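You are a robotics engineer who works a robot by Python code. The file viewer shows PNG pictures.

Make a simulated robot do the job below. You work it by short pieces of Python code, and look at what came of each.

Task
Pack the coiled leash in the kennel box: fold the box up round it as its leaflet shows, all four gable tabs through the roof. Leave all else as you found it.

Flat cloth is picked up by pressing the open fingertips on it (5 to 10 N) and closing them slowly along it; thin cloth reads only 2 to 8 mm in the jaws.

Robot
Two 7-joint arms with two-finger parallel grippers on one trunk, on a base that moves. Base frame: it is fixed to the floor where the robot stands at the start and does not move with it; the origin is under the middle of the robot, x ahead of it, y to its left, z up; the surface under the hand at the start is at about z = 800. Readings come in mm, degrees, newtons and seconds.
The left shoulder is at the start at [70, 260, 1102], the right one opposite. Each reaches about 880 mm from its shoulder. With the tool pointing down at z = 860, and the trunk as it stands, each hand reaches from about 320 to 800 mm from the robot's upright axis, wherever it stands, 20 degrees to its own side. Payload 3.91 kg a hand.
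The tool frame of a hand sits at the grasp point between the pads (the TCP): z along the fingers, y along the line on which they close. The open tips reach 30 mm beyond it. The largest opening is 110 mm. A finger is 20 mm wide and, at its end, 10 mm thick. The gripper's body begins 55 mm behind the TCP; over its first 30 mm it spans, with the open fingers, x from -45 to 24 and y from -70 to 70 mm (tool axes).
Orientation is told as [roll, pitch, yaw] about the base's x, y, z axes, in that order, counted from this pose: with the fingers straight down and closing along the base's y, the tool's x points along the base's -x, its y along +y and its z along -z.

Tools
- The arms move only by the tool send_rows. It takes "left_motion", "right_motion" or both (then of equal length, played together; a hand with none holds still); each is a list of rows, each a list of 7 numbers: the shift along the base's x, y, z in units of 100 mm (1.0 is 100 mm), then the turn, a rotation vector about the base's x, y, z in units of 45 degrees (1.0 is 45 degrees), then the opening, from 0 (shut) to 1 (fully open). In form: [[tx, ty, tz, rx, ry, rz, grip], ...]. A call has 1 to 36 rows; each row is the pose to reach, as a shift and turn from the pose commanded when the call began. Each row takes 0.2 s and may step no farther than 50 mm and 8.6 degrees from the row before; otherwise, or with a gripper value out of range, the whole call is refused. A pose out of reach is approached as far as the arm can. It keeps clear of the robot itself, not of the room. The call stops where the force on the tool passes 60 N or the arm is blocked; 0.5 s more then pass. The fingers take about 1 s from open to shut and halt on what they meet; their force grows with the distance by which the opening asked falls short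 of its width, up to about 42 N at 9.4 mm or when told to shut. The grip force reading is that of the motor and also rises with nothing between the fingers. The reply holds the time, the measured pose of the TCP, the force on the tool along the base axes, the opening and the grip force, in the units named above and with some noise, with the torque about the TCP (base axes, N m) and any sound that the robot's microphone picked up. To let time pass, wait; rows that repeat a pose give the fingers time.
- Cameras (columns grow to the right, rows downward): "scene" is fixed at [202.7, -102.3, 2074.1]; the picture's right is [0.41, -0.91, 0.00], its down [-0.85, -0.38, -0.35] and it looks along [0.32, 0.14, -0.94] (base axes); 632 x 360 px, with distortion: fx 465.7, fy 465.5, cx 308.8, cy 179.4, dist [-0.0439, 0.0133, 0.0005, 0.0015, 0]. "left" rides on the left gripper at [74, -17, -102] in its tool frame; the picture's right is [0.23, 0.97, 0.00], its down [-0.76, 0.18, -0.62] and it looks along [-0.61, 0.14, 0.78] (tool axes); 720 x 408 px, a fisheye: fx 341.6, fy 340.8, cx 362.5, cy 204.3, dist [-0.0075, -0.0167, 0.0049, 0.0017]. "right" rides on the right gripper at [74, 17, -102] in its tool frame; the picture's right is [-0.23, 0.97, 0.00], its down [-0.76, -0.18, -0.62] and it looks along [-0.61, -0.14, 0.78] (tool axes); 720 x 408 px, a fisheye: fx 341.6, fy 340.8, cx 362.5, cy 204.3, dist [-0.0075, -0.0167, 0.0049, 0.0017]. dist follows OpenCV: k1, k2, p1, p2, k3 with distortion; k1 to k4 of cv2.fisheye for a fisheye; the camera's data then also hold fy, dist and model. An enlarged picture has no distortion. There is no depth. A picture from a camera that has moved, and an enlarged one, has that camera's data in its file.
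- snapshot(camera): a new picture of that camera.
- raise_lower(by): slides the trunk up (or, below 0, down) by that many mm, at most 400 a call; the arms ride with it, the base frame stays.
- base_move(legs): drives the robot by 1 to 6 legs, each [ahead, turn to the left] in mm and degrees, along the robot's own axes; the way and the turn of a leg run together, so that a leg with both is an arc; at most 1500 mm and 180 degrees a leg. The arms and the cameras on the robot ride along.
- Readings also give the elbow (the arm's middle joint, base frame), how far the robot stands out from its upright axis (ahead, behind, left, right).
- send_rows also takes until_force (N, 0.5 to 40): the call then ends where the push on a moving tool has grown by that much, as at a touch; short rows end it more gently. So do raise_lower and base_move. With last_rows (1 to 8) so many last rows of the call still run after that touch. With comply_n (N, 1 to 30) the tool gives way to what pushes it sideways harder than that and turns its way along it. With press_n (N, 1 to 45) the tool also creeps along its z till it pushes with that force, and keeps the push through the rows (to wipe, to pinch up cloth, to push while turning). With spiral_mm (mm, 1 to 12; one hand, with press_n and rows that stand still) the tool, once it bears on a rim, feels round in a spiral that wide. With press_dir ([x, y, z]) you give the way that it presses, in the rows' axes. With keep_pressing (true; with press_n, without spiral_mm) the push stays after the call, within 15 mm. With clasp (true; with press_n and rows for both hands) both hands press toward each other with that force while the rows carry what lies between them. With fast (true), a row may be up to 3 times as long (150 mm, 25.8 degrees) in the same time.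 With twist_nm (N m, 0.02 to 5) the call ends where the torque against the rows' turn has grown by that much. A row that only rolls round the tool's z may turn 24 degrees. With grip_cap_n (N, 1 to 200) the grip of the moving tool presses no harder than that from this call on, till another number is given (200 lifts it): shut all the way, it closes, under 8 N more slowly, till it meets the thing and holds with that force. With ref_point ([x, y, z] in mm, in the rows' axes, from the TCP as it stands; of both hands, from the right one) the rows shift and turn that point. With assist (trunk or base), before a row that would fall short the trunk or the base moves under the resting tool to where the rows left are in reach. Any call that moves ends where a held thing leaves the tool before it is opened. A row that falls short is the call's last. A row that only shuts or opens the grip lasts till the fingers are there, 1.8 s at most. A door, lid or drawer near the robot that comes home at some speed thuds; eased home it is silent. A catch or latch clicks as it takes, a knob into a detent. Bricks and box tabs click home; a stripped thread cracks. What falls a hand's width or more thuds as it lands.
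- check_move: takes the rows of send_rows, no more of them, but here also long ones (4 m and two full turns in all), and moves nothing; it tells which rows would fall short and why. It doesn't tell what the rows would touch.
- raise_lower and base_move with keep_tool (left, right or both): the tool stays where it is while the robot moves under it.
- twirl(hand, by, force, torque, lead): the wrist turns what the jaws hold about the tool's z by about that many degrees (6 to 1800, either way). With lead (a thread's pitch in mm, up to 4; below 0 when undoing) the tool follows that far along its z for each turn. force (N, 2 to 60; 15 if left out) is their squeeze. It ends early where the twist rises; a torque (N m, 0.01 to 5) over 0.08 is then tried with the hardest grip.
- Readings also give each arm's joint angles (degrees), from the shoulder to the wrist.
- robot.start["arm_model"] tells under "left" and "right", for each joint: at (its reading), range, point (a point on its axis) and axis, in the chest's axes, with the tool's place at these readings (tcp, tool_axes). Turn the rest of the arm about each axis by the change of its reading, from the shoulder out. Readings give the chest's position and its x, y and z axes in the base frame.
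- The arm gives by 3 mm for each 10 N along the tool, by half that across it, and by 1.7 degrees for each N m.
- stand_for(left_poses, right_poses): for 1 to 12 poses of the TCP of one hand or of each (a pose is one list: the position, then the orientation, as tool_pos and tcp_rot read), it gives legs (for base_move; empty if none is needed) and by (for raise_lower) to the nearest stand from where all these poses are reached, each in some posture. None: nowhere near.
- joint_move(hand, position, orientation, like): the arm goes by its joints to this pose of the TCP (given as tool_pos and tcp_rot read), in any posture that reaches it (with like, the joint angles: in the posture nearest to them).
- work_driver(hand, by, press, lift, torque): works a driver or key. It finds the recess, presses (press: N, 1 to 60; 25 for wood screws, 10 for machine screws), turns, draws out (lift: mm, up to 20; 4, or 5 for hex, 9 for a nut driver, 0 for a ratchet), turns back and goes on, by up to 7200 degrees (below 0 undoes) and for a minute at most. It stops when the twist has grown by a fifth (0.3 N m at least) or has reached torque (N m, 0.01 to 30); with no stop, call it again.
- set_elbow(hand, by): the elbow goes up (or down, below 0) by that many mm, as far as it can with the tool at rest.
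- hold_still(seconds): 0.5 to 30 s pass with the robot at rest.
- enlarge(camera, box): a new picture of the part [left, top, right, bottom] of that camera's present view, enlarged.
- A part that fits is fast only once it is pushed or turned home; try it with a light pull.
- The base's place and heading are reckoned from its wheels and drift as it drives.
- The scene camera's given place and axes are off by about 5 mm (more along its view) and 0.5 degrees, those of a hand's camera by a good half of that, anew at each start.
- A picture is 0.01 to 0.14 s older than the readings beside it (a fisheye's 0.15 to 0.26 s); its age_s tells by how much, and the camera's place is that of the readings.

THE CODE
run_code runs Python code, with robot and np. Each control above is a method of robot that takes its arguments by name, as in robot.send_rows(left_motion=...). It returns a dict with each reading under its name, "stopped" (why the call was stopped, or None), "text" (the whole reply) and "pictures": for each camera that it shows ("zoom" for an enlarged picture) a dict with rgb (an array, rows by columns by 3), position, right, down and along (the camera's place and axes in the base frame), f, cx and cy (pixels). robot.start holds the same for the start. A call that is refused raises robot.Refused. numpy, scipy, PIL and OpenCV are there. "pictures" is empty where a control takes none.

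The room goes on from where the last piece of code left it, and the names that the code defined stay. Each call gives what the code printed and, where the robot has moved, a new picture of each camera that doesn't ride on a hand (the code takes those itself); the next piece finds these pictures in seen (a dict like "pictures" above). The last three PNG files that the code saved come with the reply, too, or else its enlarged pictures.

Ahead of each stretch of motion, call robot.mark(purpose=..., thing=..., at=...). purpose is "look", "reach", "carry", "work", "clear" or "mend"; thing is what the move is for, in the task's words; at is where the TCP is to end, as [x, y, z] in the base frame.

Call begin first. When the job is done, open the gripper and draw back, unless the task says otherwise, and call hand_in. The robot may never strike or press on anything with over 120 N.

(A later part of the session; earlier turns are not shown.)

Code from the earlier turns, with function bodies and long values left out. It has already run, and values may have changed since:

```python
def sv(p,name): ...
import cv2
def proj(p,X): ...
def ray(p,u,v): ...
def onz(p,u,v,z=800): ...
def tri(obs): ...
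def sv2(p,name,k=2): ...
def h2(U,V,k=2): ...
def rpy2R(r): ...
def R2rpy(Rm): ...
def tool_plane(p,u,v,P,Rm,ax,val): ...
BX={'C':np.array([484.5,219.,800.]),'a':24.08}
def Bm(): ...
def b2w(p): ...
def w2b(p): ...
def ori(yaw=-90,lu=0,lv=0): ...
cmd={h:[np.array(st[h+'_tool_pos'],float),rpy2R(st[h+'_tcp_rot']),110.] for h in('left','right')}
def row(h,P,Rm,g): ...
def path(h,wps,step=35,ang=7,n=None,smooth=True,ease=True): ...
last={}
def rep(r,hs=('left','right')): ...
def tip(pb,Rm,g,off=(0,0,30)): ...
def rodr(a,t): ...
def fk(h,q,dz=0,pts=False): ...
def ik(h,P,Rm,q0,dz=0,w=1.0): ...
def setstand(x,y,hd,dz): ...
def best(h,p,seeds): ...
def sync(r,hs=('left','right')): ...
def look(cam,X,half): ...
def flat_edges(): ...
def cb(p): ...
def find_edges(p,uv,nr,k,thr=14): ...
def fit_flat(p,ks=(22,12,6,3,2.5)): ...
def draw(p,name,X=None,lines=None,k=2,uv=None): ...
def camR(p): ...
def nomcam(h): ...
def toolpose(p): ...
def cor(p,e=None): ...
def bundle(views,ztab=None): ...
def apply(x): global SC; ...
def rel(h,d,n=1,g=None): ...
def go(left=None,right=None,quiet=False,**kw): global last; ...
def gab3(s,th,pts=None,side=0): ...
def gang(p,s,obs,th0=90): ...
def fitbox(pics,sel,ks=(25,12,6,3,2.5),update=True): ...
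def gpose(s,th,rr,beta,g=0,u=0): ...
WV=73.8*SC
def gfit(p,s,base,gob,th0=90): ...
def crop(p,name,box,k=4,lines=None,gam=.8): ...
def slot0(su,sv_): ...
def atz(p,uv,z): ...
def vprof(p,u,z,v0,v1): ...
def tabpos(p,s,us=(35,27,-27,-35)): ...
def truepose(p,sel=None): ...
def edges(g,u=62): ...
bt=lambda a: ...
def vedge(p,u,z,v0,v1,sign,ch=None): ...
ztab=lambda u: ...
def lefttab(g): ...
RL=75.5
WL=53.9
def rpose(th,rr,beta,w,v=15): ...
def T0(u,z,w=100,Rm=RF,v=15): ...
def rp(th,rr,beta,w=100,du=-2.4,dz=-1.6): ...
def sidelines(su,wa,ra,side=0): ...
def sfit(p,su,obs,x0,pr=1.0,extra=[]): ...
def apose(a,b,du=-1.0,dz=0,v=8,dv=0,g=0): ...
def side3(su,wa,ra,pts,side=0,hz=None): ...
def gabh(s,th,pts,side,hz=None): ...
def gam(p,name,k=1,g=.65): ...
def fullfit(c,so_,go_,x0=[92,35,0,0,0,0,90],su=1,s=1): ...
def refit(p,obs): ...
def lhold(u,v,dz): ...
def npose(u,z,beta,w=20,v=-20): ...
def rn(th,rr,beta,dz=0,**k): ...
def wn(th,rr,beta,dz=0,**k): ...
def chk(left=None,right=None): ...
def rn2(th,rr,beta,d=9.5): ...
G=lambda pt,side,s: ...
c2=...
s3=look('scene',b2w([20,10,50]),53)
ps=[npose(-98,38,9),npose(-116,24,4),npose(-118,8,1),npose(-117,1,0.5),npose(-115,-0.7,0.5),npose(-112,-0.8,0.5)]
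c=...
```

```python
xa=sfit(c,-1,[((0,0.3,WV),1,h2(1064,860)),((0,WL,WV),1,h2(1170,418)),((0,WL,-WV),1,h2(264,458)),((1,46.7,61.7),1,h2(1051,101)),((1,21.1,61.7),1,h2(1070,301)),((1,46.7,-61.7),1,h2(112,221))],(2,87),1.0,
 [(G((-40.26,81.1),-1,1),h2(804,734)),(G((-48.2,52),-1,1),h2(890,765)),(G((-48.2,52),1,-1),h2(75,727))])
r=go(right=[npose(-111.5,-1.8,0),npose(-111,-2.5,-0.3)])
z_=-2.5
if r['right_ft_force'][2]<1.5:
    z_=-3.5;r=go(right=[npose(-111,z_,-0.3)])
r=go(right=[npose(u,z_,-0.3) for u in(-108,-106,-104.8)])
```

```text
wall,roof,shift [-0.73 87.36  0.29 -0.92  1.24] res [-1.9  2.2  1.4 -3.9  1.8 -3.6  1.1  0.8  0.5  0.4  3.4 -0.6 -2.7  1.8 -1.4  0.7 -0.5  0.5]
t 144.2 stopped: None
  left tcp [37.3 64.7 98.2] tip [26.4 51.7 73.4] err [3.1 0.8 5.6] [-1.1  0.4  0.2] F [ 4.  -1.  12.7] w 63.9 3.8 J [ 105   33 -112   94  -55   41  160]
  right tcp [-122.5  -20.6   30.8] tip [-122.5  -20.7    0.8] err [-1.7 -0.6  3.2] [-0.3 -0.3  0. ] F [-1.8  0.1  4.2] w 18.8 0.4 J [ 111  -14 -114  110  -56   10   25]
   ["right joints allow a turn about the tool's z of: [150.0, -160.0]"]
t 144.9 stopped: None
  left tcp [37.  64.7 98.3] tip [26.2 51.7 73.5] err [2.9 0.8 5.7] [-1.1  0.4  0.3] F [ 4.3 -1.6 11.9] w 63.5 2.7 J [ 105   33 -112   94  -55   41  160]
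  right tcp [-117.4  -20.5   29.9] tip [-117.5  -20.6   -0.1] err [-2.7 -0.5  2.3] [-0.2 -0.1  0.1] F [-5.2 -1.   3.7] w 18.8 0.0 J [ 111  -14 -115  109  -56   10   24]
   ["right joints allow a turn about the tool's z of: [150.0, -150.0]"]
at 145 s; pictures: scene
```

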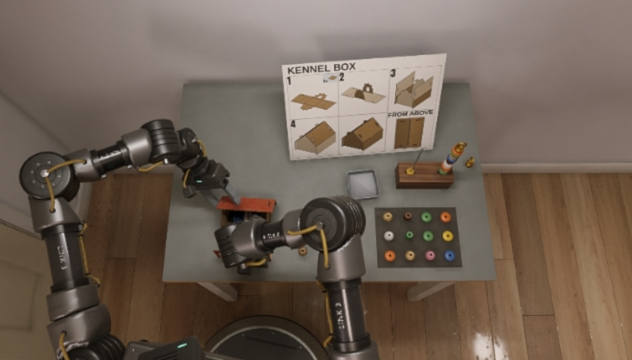

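```python
robot.mark(purpose='work',thing='near wall and roof of the kennel box',at=list(wn(97,45,15)[0]))
ps=[npose(-103.6,-2.0,-0.3)]+[wn(*a) for a in[(7,49.3,0.3,-1.3),(16,49,2,-1.3),(24,48.7,4,-1.3),(31,48.4,7,-1.3)]]
r=go(right=ps)
c=look('left',b2w([-80,20,40]),170);gam(c,'a.png',1)
c2=look('right',b2w([-90,-30,60]),170);gam(c2,'b.png')
```

```text
t 146.3 stopped: None
  left tcp [35.  64.3 97.6] tip [24.2 51.3 72.8] err [0.9 0.5 5. ] [-1.2  0.3  0.6] F [ 5.1  0.8 11.7] w 63.5 2.4 J [ 105   33 -112   94  -55   41  160]
  right tcp [-113.8  -21.3   52.5] tip [-110.4  -21.3   22.7] err [-4.1 -1.3  0.2] [-0.   0.4  0.2] F [-8.5 -1.3  2.6] w 18.7 0.1 J [ 115  -14 -113  113  -58    6   28]
   ["right joints allow a turn about the tool's z of: [140.0, -150.0]"]
at 146 s; pictures: scene, a.png, b.png
```

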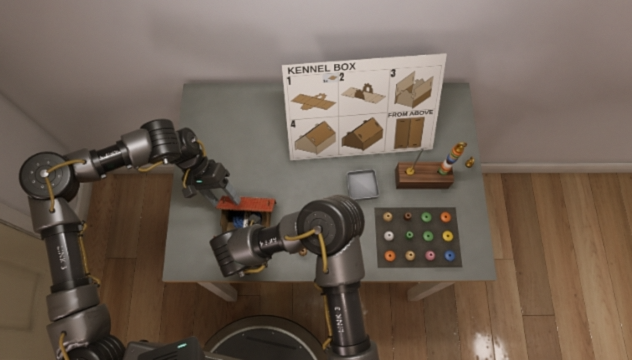

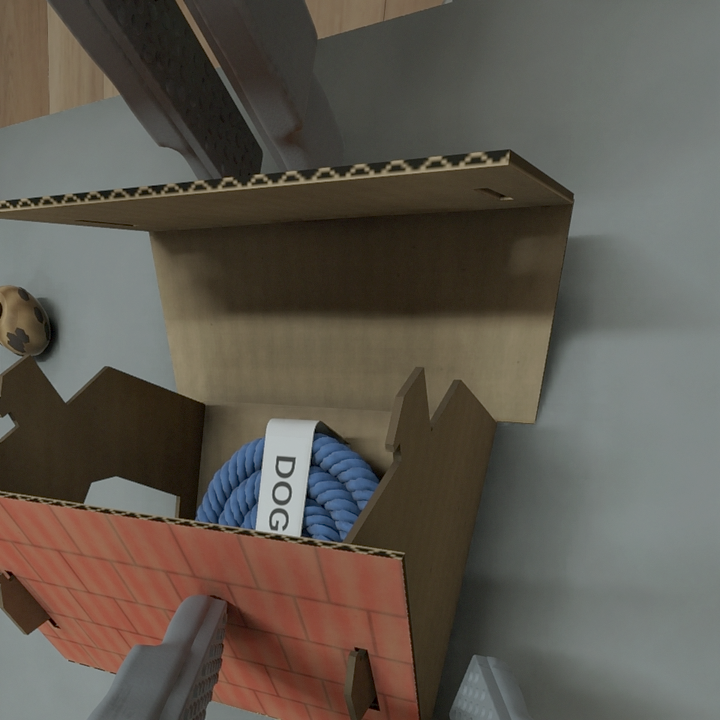

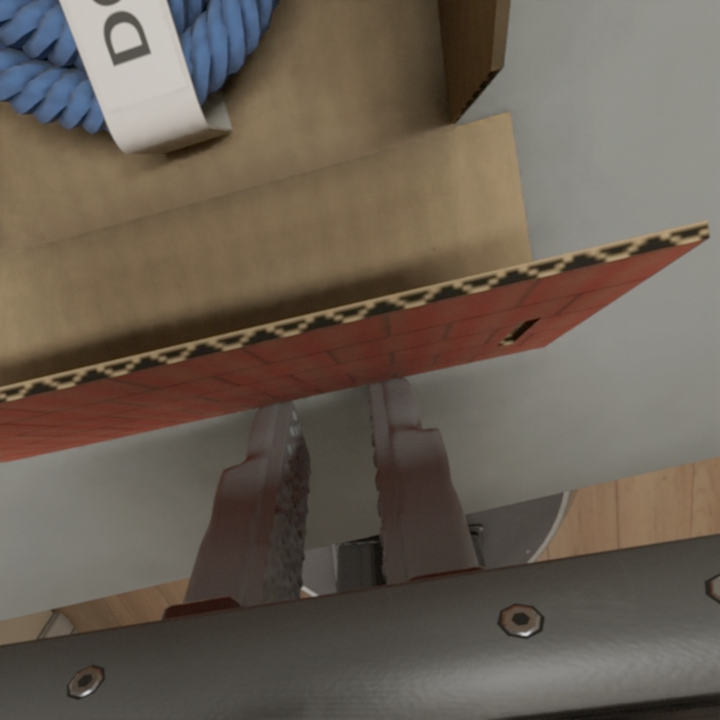

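```python
ps=[wn(*a) for a in[(39,49,11,-1.3),(47,49,15,-1.3),(54,48,17,-1.3),(61,46.5,17,-1.3)]]
if chk(right=ps+[wn(97,45,15)]):
    r=go(right=ps)
    c=look('left',b2w([-50,20,70]),170);gam(c,'a.png',2)
    c2=look('right',b2w([-50,-40,75]),150);gam(c2,'b.png')
```

```text
every row is in reach
t 147.5 stopped: None
  left tcp [35.1 64.5 97.6] tip [24.4 51.5 72.8] err [0.9 0.7 5. ] [-1.1  0.2  0.7] F [ 7.   0.8 10.8] w 63.6 1.7 J [ 105   33 -112   94  -55   41  160]
  right tcp [-98.7 -20.9  68.6] tip [-89.8 -20.9  39.9] err [-2.8 -0.9  3. ] [ 0.1 -0.2 -0. ] F [-7.5 -3.2 10.2] w 18.6 0.0 J [ 119  -16 -112  117  -60   -2   34]
   ["right joints allow a turn about the tool's z of: [140.0, -110.0]"]
at 148 s; pictures: scene, a.png, b.png
```

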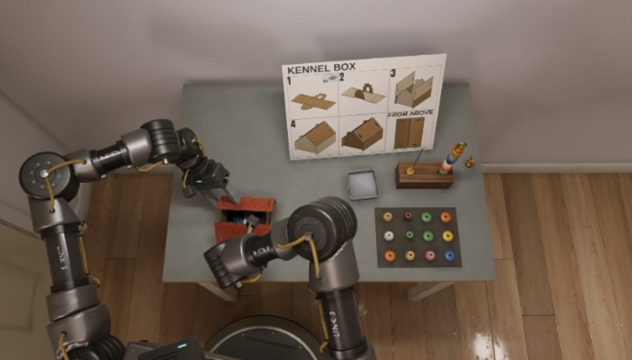

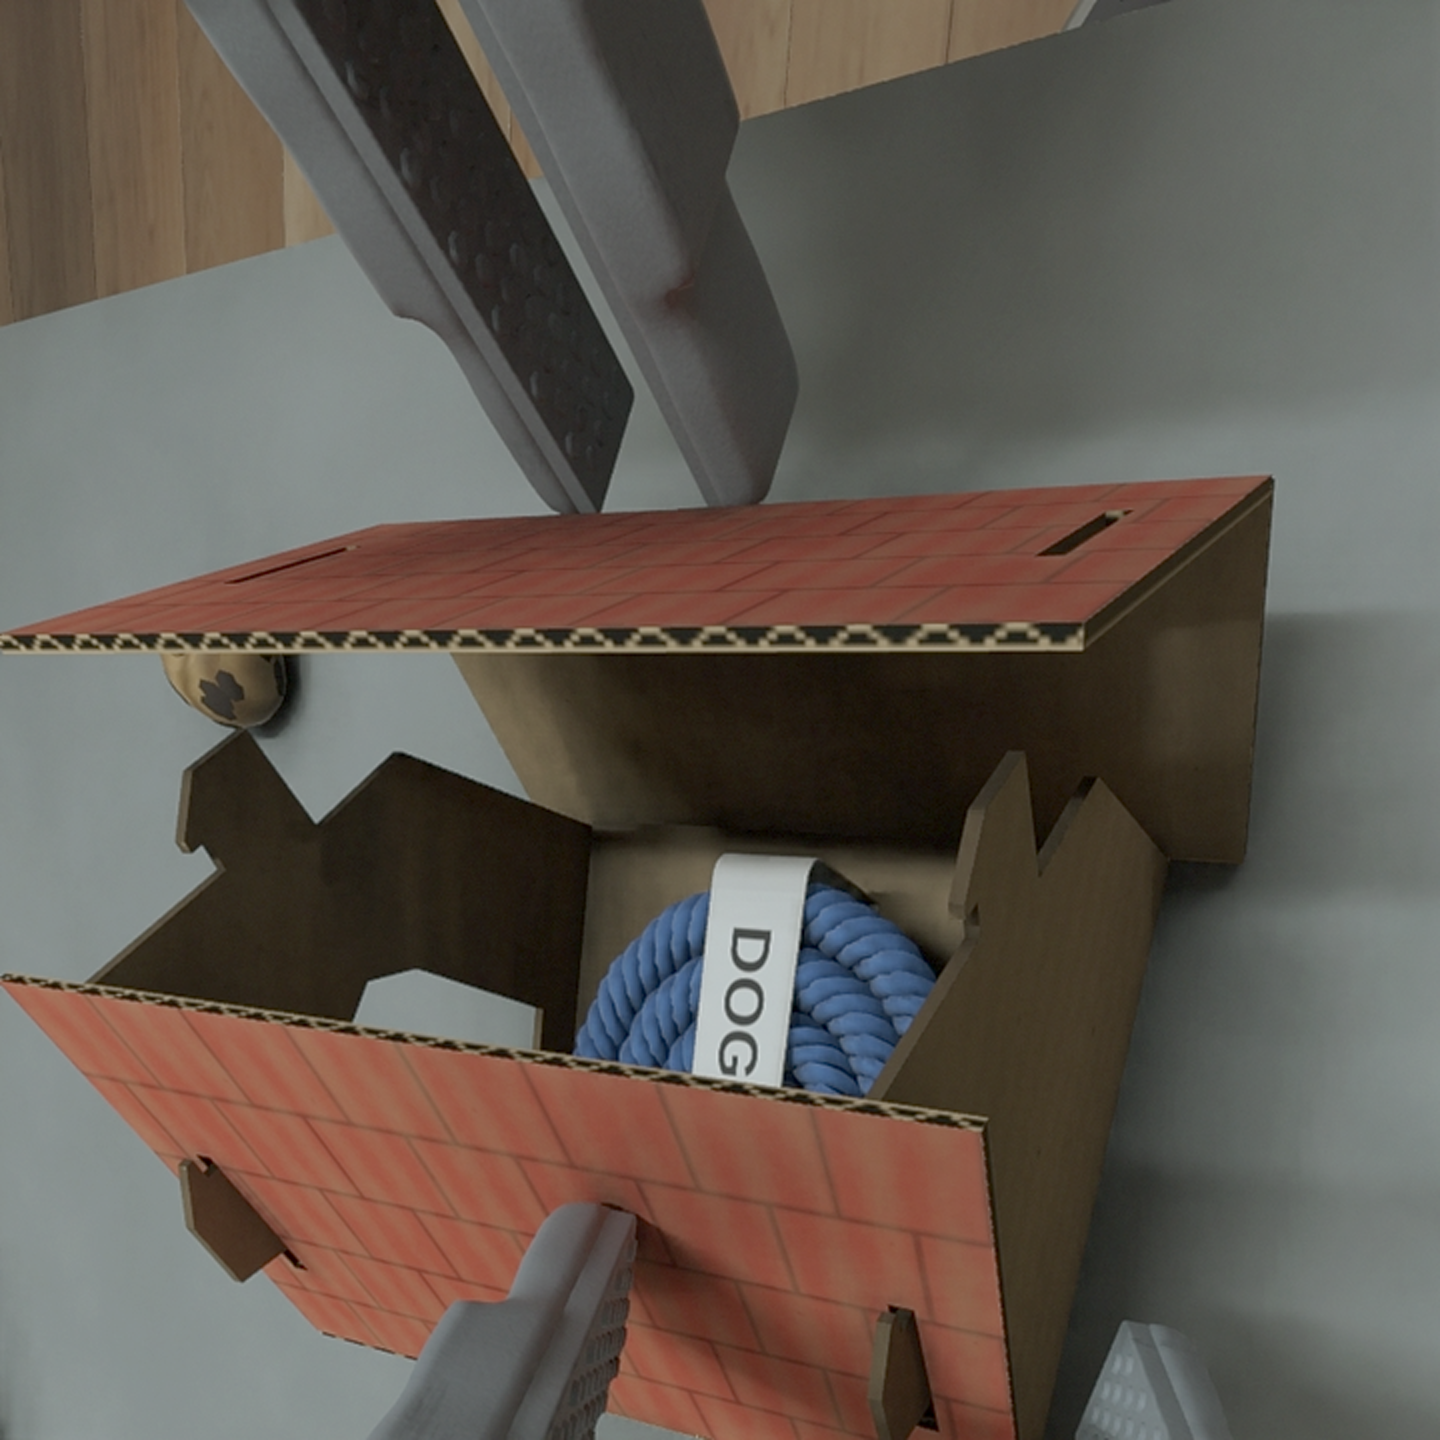

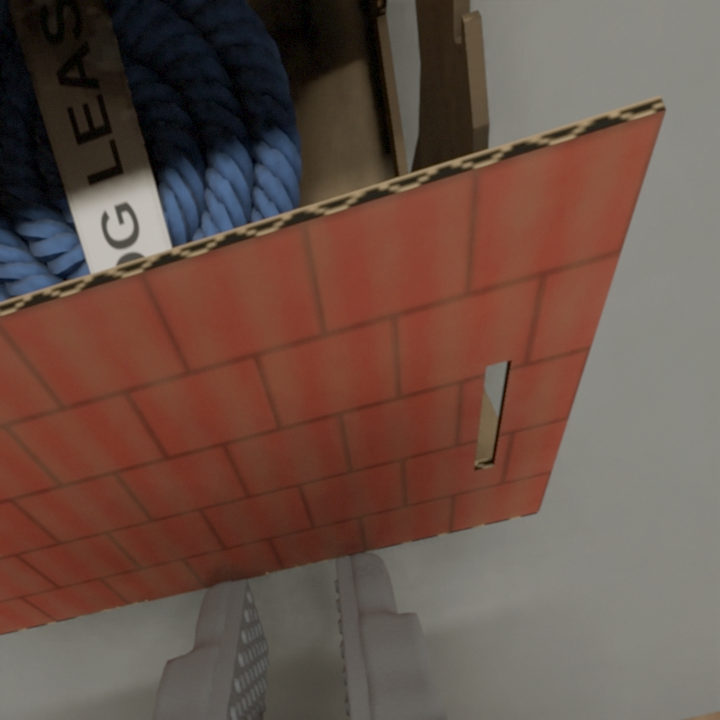

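```python
xa=sfit(c,-1,[((0,0.3,WV),0,h2(1244,863)),((1,0,WV),-1,h2(1271,476)),((1,RL,WV),0,h2(1084,636)),((1,0,-WV),-1,h2(383,524))],(57,62),1.0,
 [(G((-40.26,81.1),-1,1),h2(1025,752)),(G((-48.2,52),-1,1),h2(1100,778)),(G((-48.2,52),1,-1),h2(402,752)),(G((-40.26,81.1),1,-1),h2(247,730))])
ps=[wn(*a) for a in[(67,48,18,-1.3),(73,48.5,19,-1.3),(79,48.5,20,-1.3),(84,48.5,20,-1.3)]]
if chk(right=ps+[wn(100,46,22)]):
    r=go(right=ps)
    c=look('left',b2w([-30,15,80]),170);gam(c,'a.png',2)
    c2=look('right',b2w([-40,-50,75]),110);gam(c2,'b.png')
```

```text
wall,roof,shift [57.99 66.38 -0.5   0.85  0.25] res [-0.1  2.3  2.4  3.1 -2.  -0.1 -1.5 -5.4 -0.4  3.8 -0.8  2.4  1.9 -4.2  1.4 -4.8]
every row is in reach
t 148.7 stopped: None
  left tcp [35.1 64.7 97.5] tip [24.4 51.7 72.7] err [1.  0.9 4.9] [-1.2  0.3  0.5] F [ 4.7  0.8 12.3] w 63.5 2.2 J [ 105   33 -112   94  -55   41  160]
  right tcp [-81.9 -20.7  75.6] tip [-71.4 -20.7  47.5] err [-2.1 -0.7  3.1] [ 0.1 -0.4 -0.1] F [-1.8 -0.4  5.3] w 18.9 0.1 J [ 120  -16 -113  116  -60   -4   33]
   ["right joints allow a turn about the tool's z of: [140.0, -100.0]"]
at 149 s; pictures: scene, a.png, b.png
```

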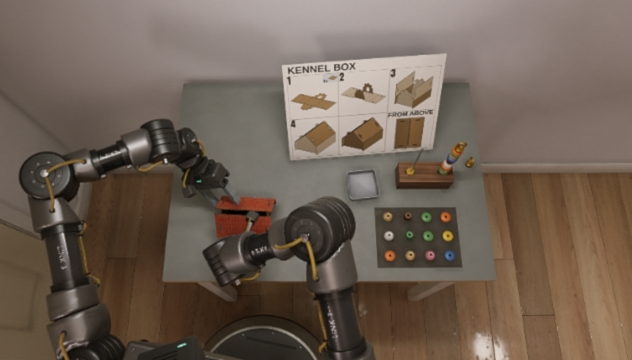

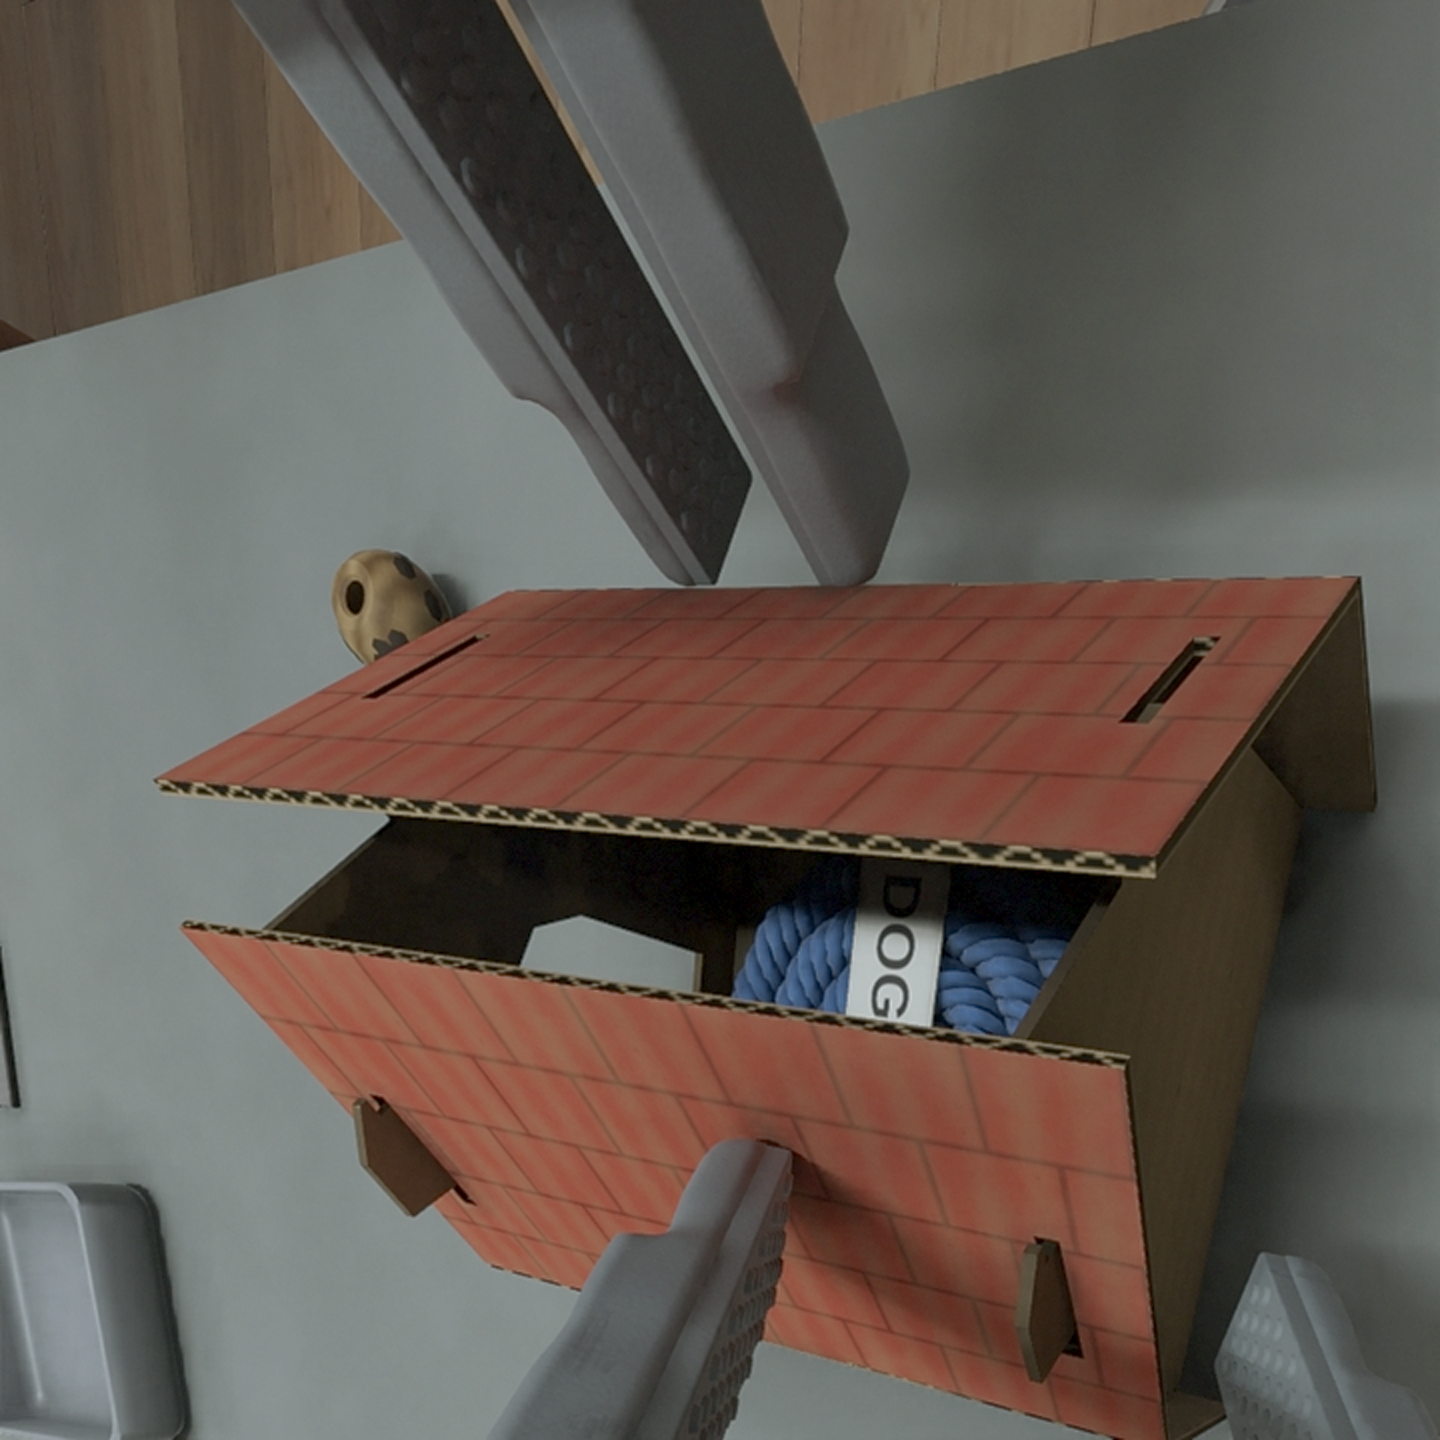

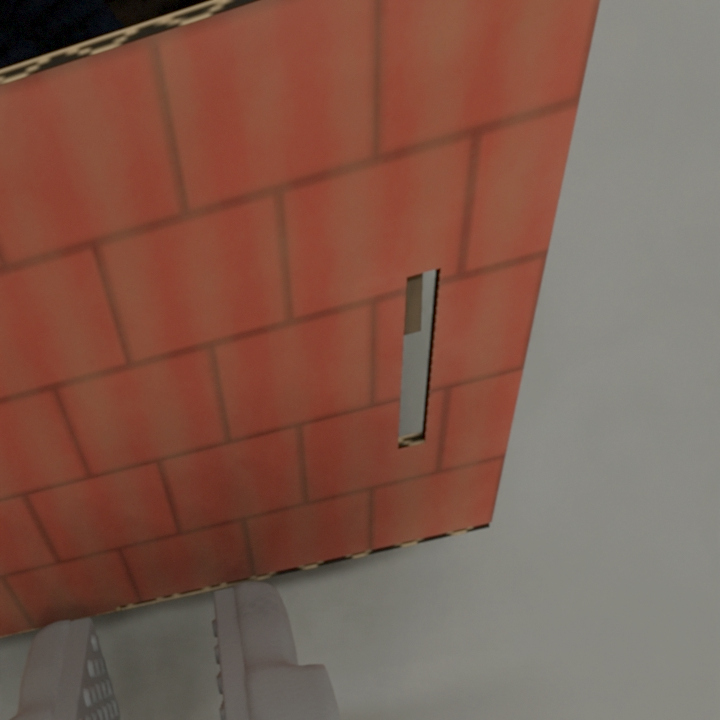

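```python
import inspect
print(BX)
print(cmd)
pl=robot.snapshot(camera='left')['pictures']['left']
pr_=robot.snapshot(camera='right')['pictures']['right']
ps=robot.snapshot(camera='scene')['pictures']['scene']
from PIL import Image
for n,p in [('l',pl),('r',pr_),('s',ps)]:
    im=Image.fromarray(np.asarray(p['rgb']).astype('uint8'))
    im.resize((im.width*2,im.height*2),Image.LANCZOS).save(f'/tmp/{n}.png')
```

```text
{'C': array([451.3141076 , 193.54196782, 800.70412527]), 'a': np.float64(20.16371606705721)}
{'left': [array([461.34638865, 265.25414668, 893.2639832 ]), array([[-0.94390621, -0.26694249, -0.19437792],
       [-0.13395763,  0.84757632, -0.51348781],
       [ 0.30182184, -0.45864593, -0.83579153]]), 64], 'right': [array([383.30147683, 147.26128139, 873.19255198]), array([[ 0.88210027,  0.34470381,  0.32105824],
       [ 0.32391562, -0.9387115 ,  0.11789565],
       [ 0.34202014, -0.        , -0.93969262]]), 20]}
at 149 s; pictures: l.png, r.png, s.png
```

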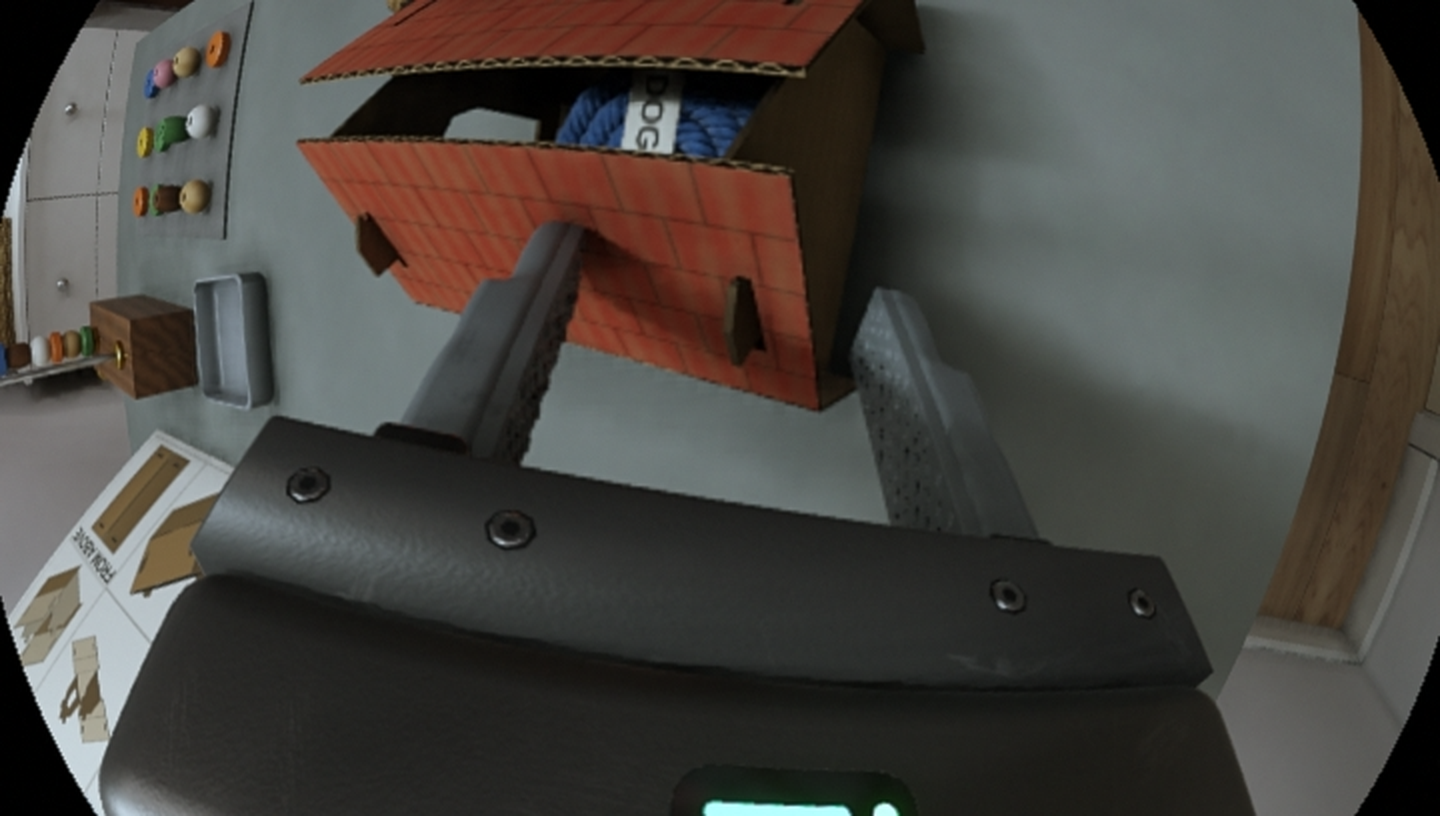

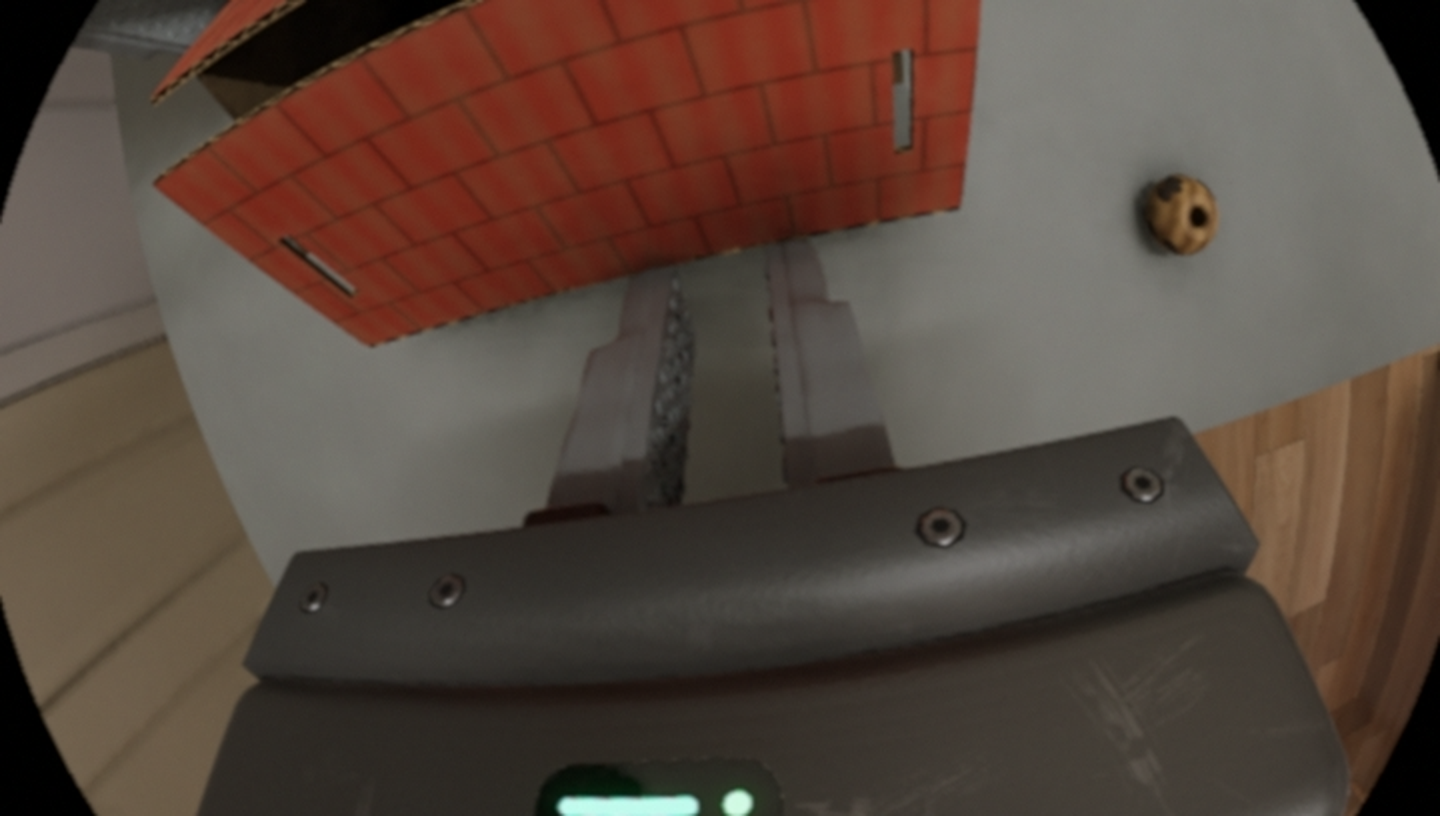

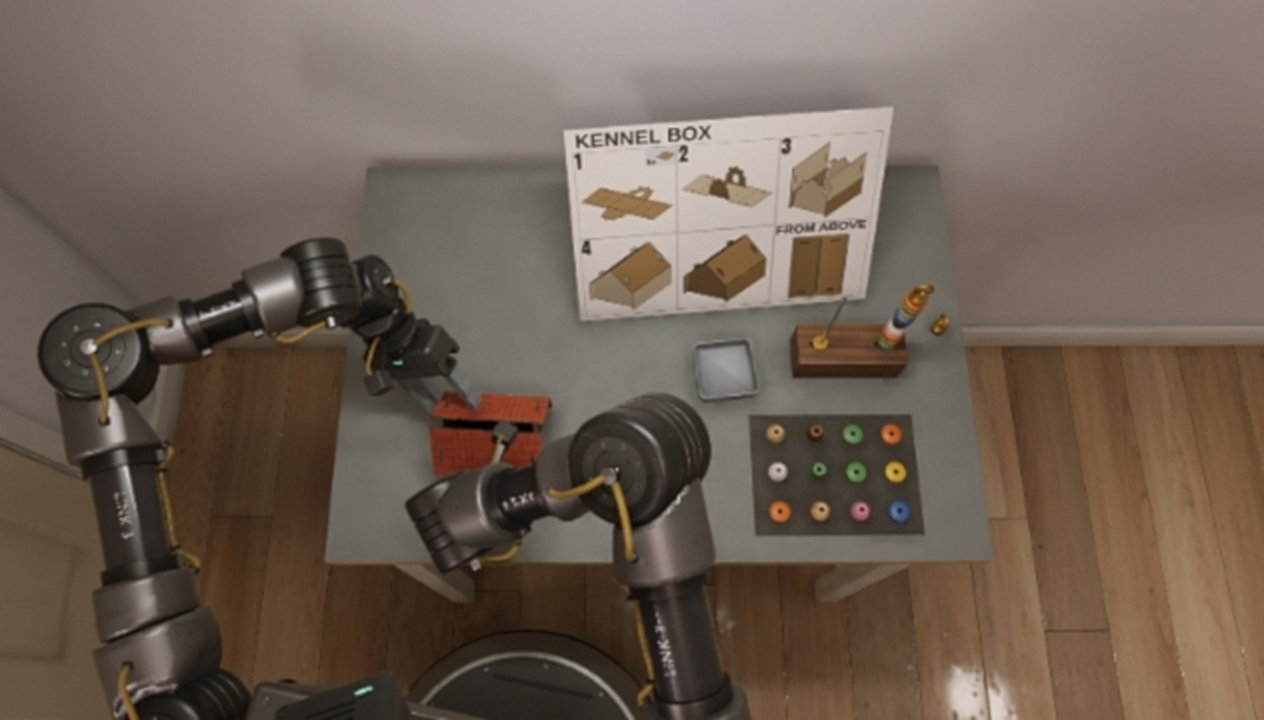

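```python
z1=robot.enlarge(camera='right',box=[410,5,490,85])['pictures']['zoom']
z2=robot.enlarge(camera='right',box=[120,95,200,175])['pictures']['zoom']
gam(z1,'/tmp/z1.png');gam(z2,'/tmp/z2.png')
rep(last)
```

```text
t 148.7 stopped: None
  left tcp [35.1 64.7 97.5] tip [24.4 51.7 72.7] err [1.  0.9 4.9] [-1.2  0.3  0.5] F [ 4.7  0.8 12.3] w 63.5 2.2 J [ 105   33 -112   94  -55   41  160]
  right tcp [-81.9 -20.7  75.6] tip [-71.4 -20.7  47.5] err [-2.1 -0.7  3.1] [ 0.1 -0.4 -0.1] F [-1.8 -0.4  5.3] w 18.9 0.1 J [ 120  -16 -113  116  -60   -4   33]
   ["right joints allow a turn about the tool's z of: [140.0, -100.0]"]
at 149 s; pictures: z1.png, z2.png
```

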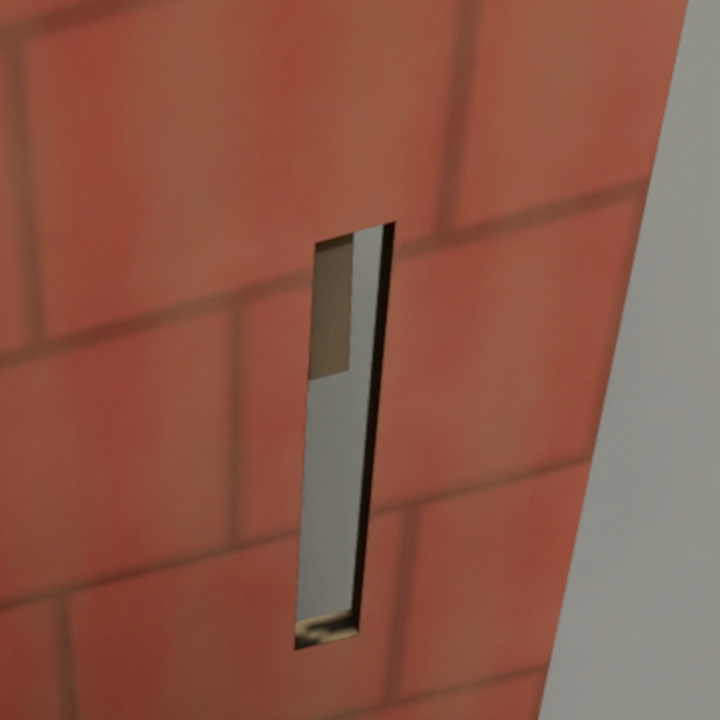

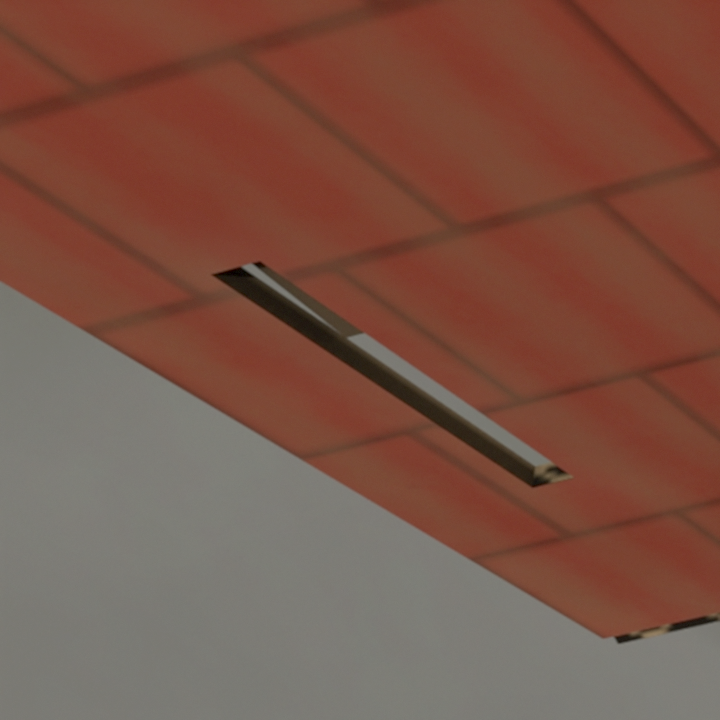

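```python
ps_=[wn(a,48.5,20,-1.3) for a in (86,88.5,91,93,94.5)]
if chk(right=ps_):
    robot.mark(purpose='work',thing='near wall and roof of the kennel box',at=ps_[-1][0].tolist())
    go(right=ps_)
def shots():
    global pl,pr_,z1,z2
    pl=robot.snapshot(camera='left')['pictures']['left']
    pr_=robot.snapshot(camera='right')['pictures']['right']
    z1=look('right',b2w([-28,-60,88]),40); z2=look('right',b2w([-28,60,88]),40)
    gam(pl,'/tmp/l.png',2,.8);gam(pr_,'/tmp/r.png',2,.8)
    a=[cv2.resize((255*(np.asarray(z['rgb'])/255)**.65).astype('uint8'),(720,720)) for z in (z2,z1)]
    Image.fromarray(np.hstack(a)).save('/tmp/z.png')
shots()
```

```text
every row is in reach
t 150.0 stopped: None
  left tcp [34.8 64.6 97.5] tip [24.  51.6 72.7] err [0.7 0.8 4.9] [-1.2  0.3  0.4] F [ 4.6  1.6 11.7] w 63.5 2.8 J [ 105   33 -112   94  -55   41  160]
  right tcp [-73.  -20.3  76.9] tip [-62.4 -20.4  48.8] err [-2.1 -0.3  4.1] [-0.  -0.7 -0.3] F [-1.3 -1.9  5.7] w 18.9 0.0 J [ 120  -16 -114  114  -60   -4   31]
   ["right joints allow a turn about the tool's z of: [140.0, -100.0]"]
at 150 s; pictures: scene, l.png, r.png, z.png
```

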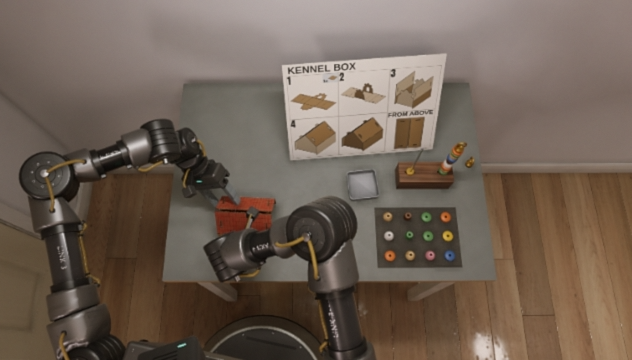

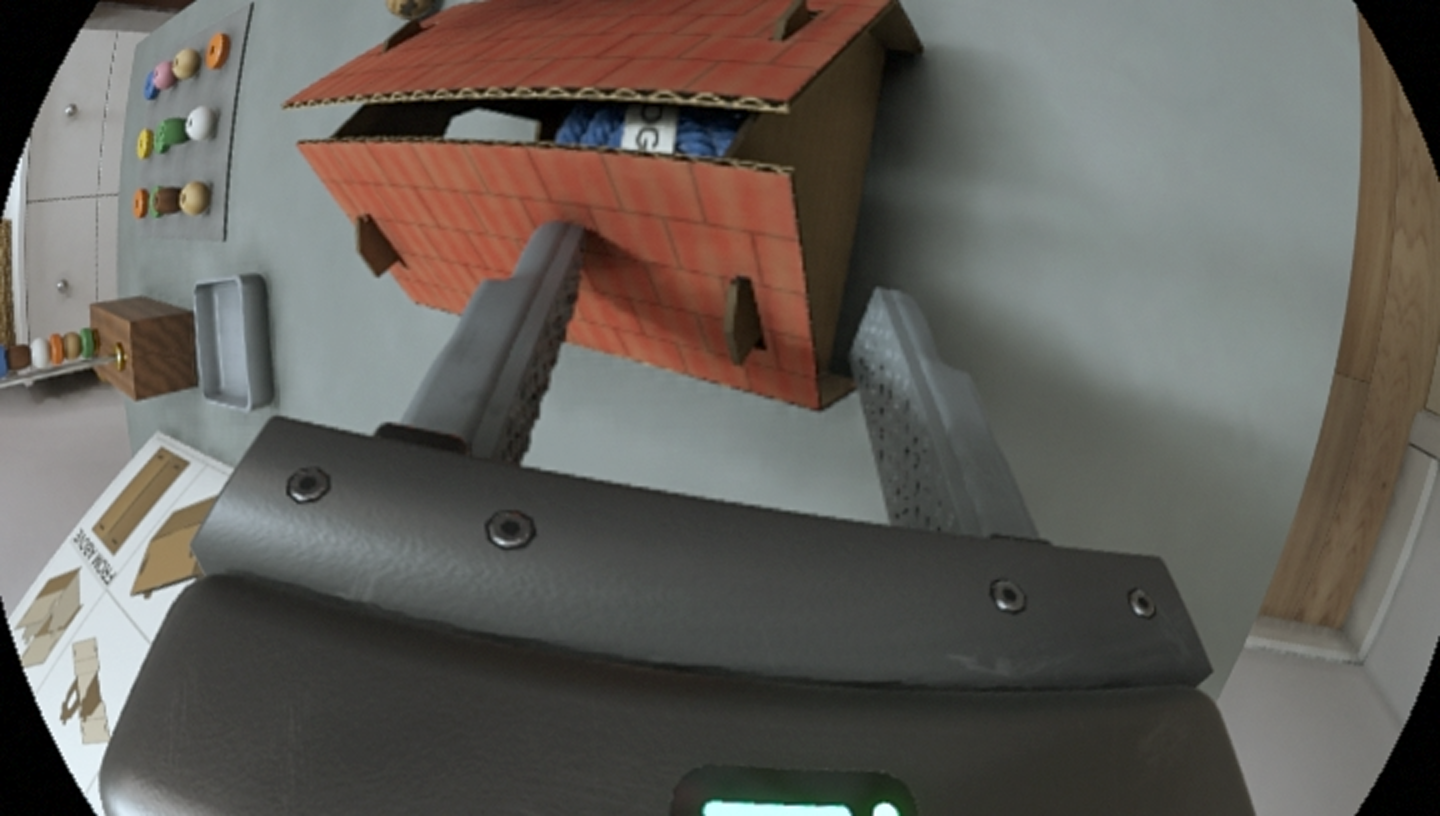

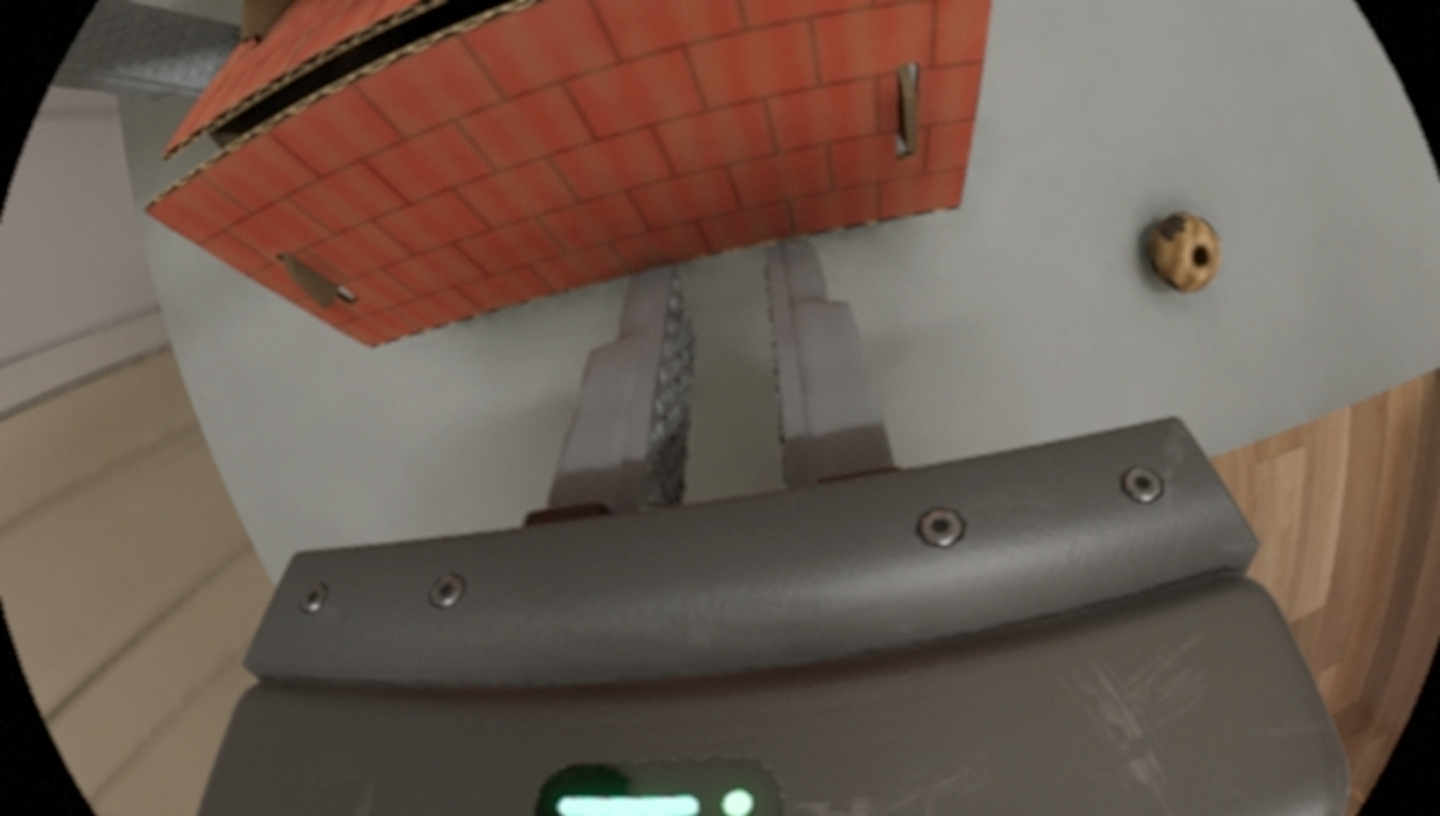

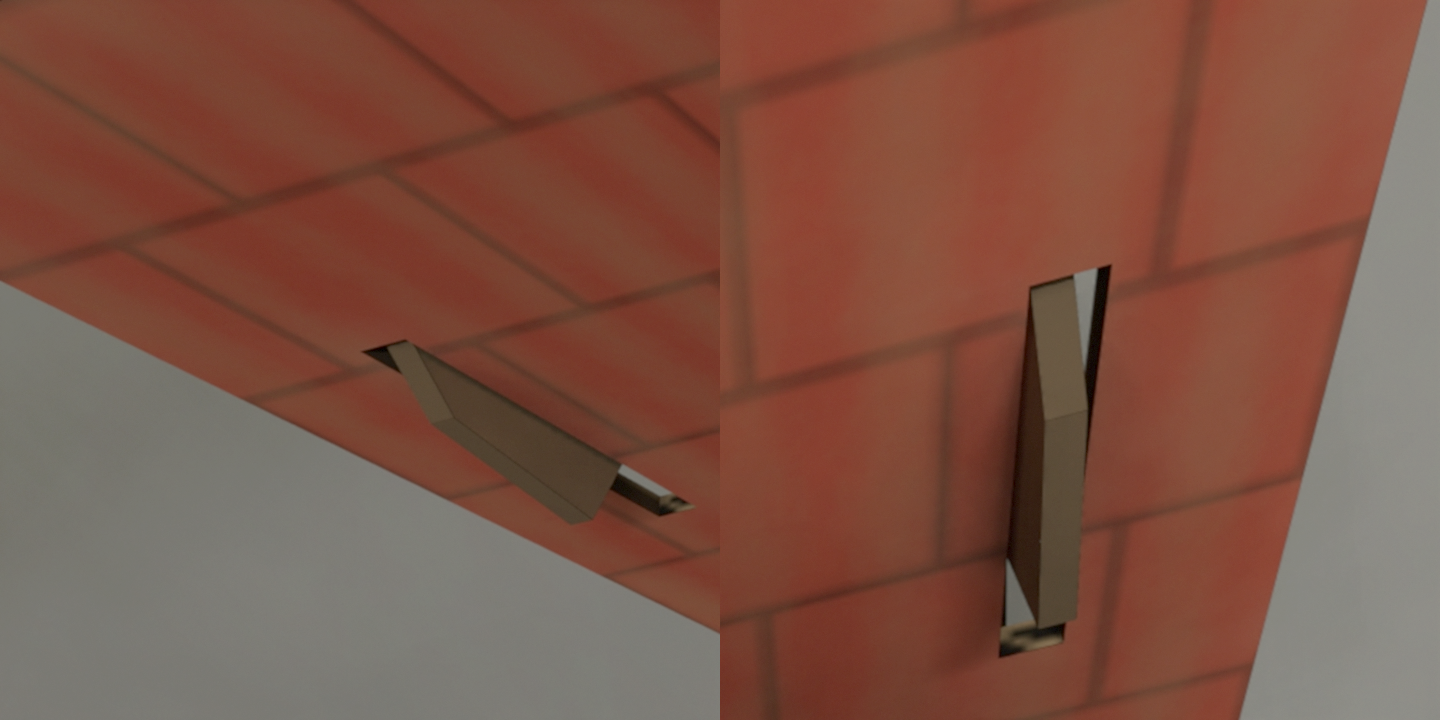

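```python
ps_=[wn(a,48.5,20,dz) for a,dz in ((96,-1.2),(97.5,-1.0),(99,-0.8),(100.2,-0.7),(101,-0.6))]
if chk(right=ps_):
    robot.mark(purpose='work',thing='near wall and roof of the kennel box',at=ps_[-1][0].tolist())
    go(right=ps_)
shots()
```

```text
every row is in reach
t 151.3 stopped: None
  left tcp [34.6 64.7 97.5] tip [23.8 51.6 72.7] err [0.5 0.8 4.9] [-1.2  0.3  0.5] F [ 5.5 -0.3  9.6] w 63.5 2.3 J [ 105   33 -112   94  -55   41  160]
  right tcp [-69.9 -20.9  76.1] tip [-59.5 -21.   48. ] err [-4.4 -0.9  3.3] [-0.1 -0.3 -0.1] F [-6.2  0.5  6.4] w 19.0 0.1 J [ 120  -16 -114  114  -60   -3   30]
   ["right joints allow a turn about the tool's z of: [140.0, -100.0]", 'heard: click, click']
at 151 s; pictures: scene, l.png, r.png, z.png
```

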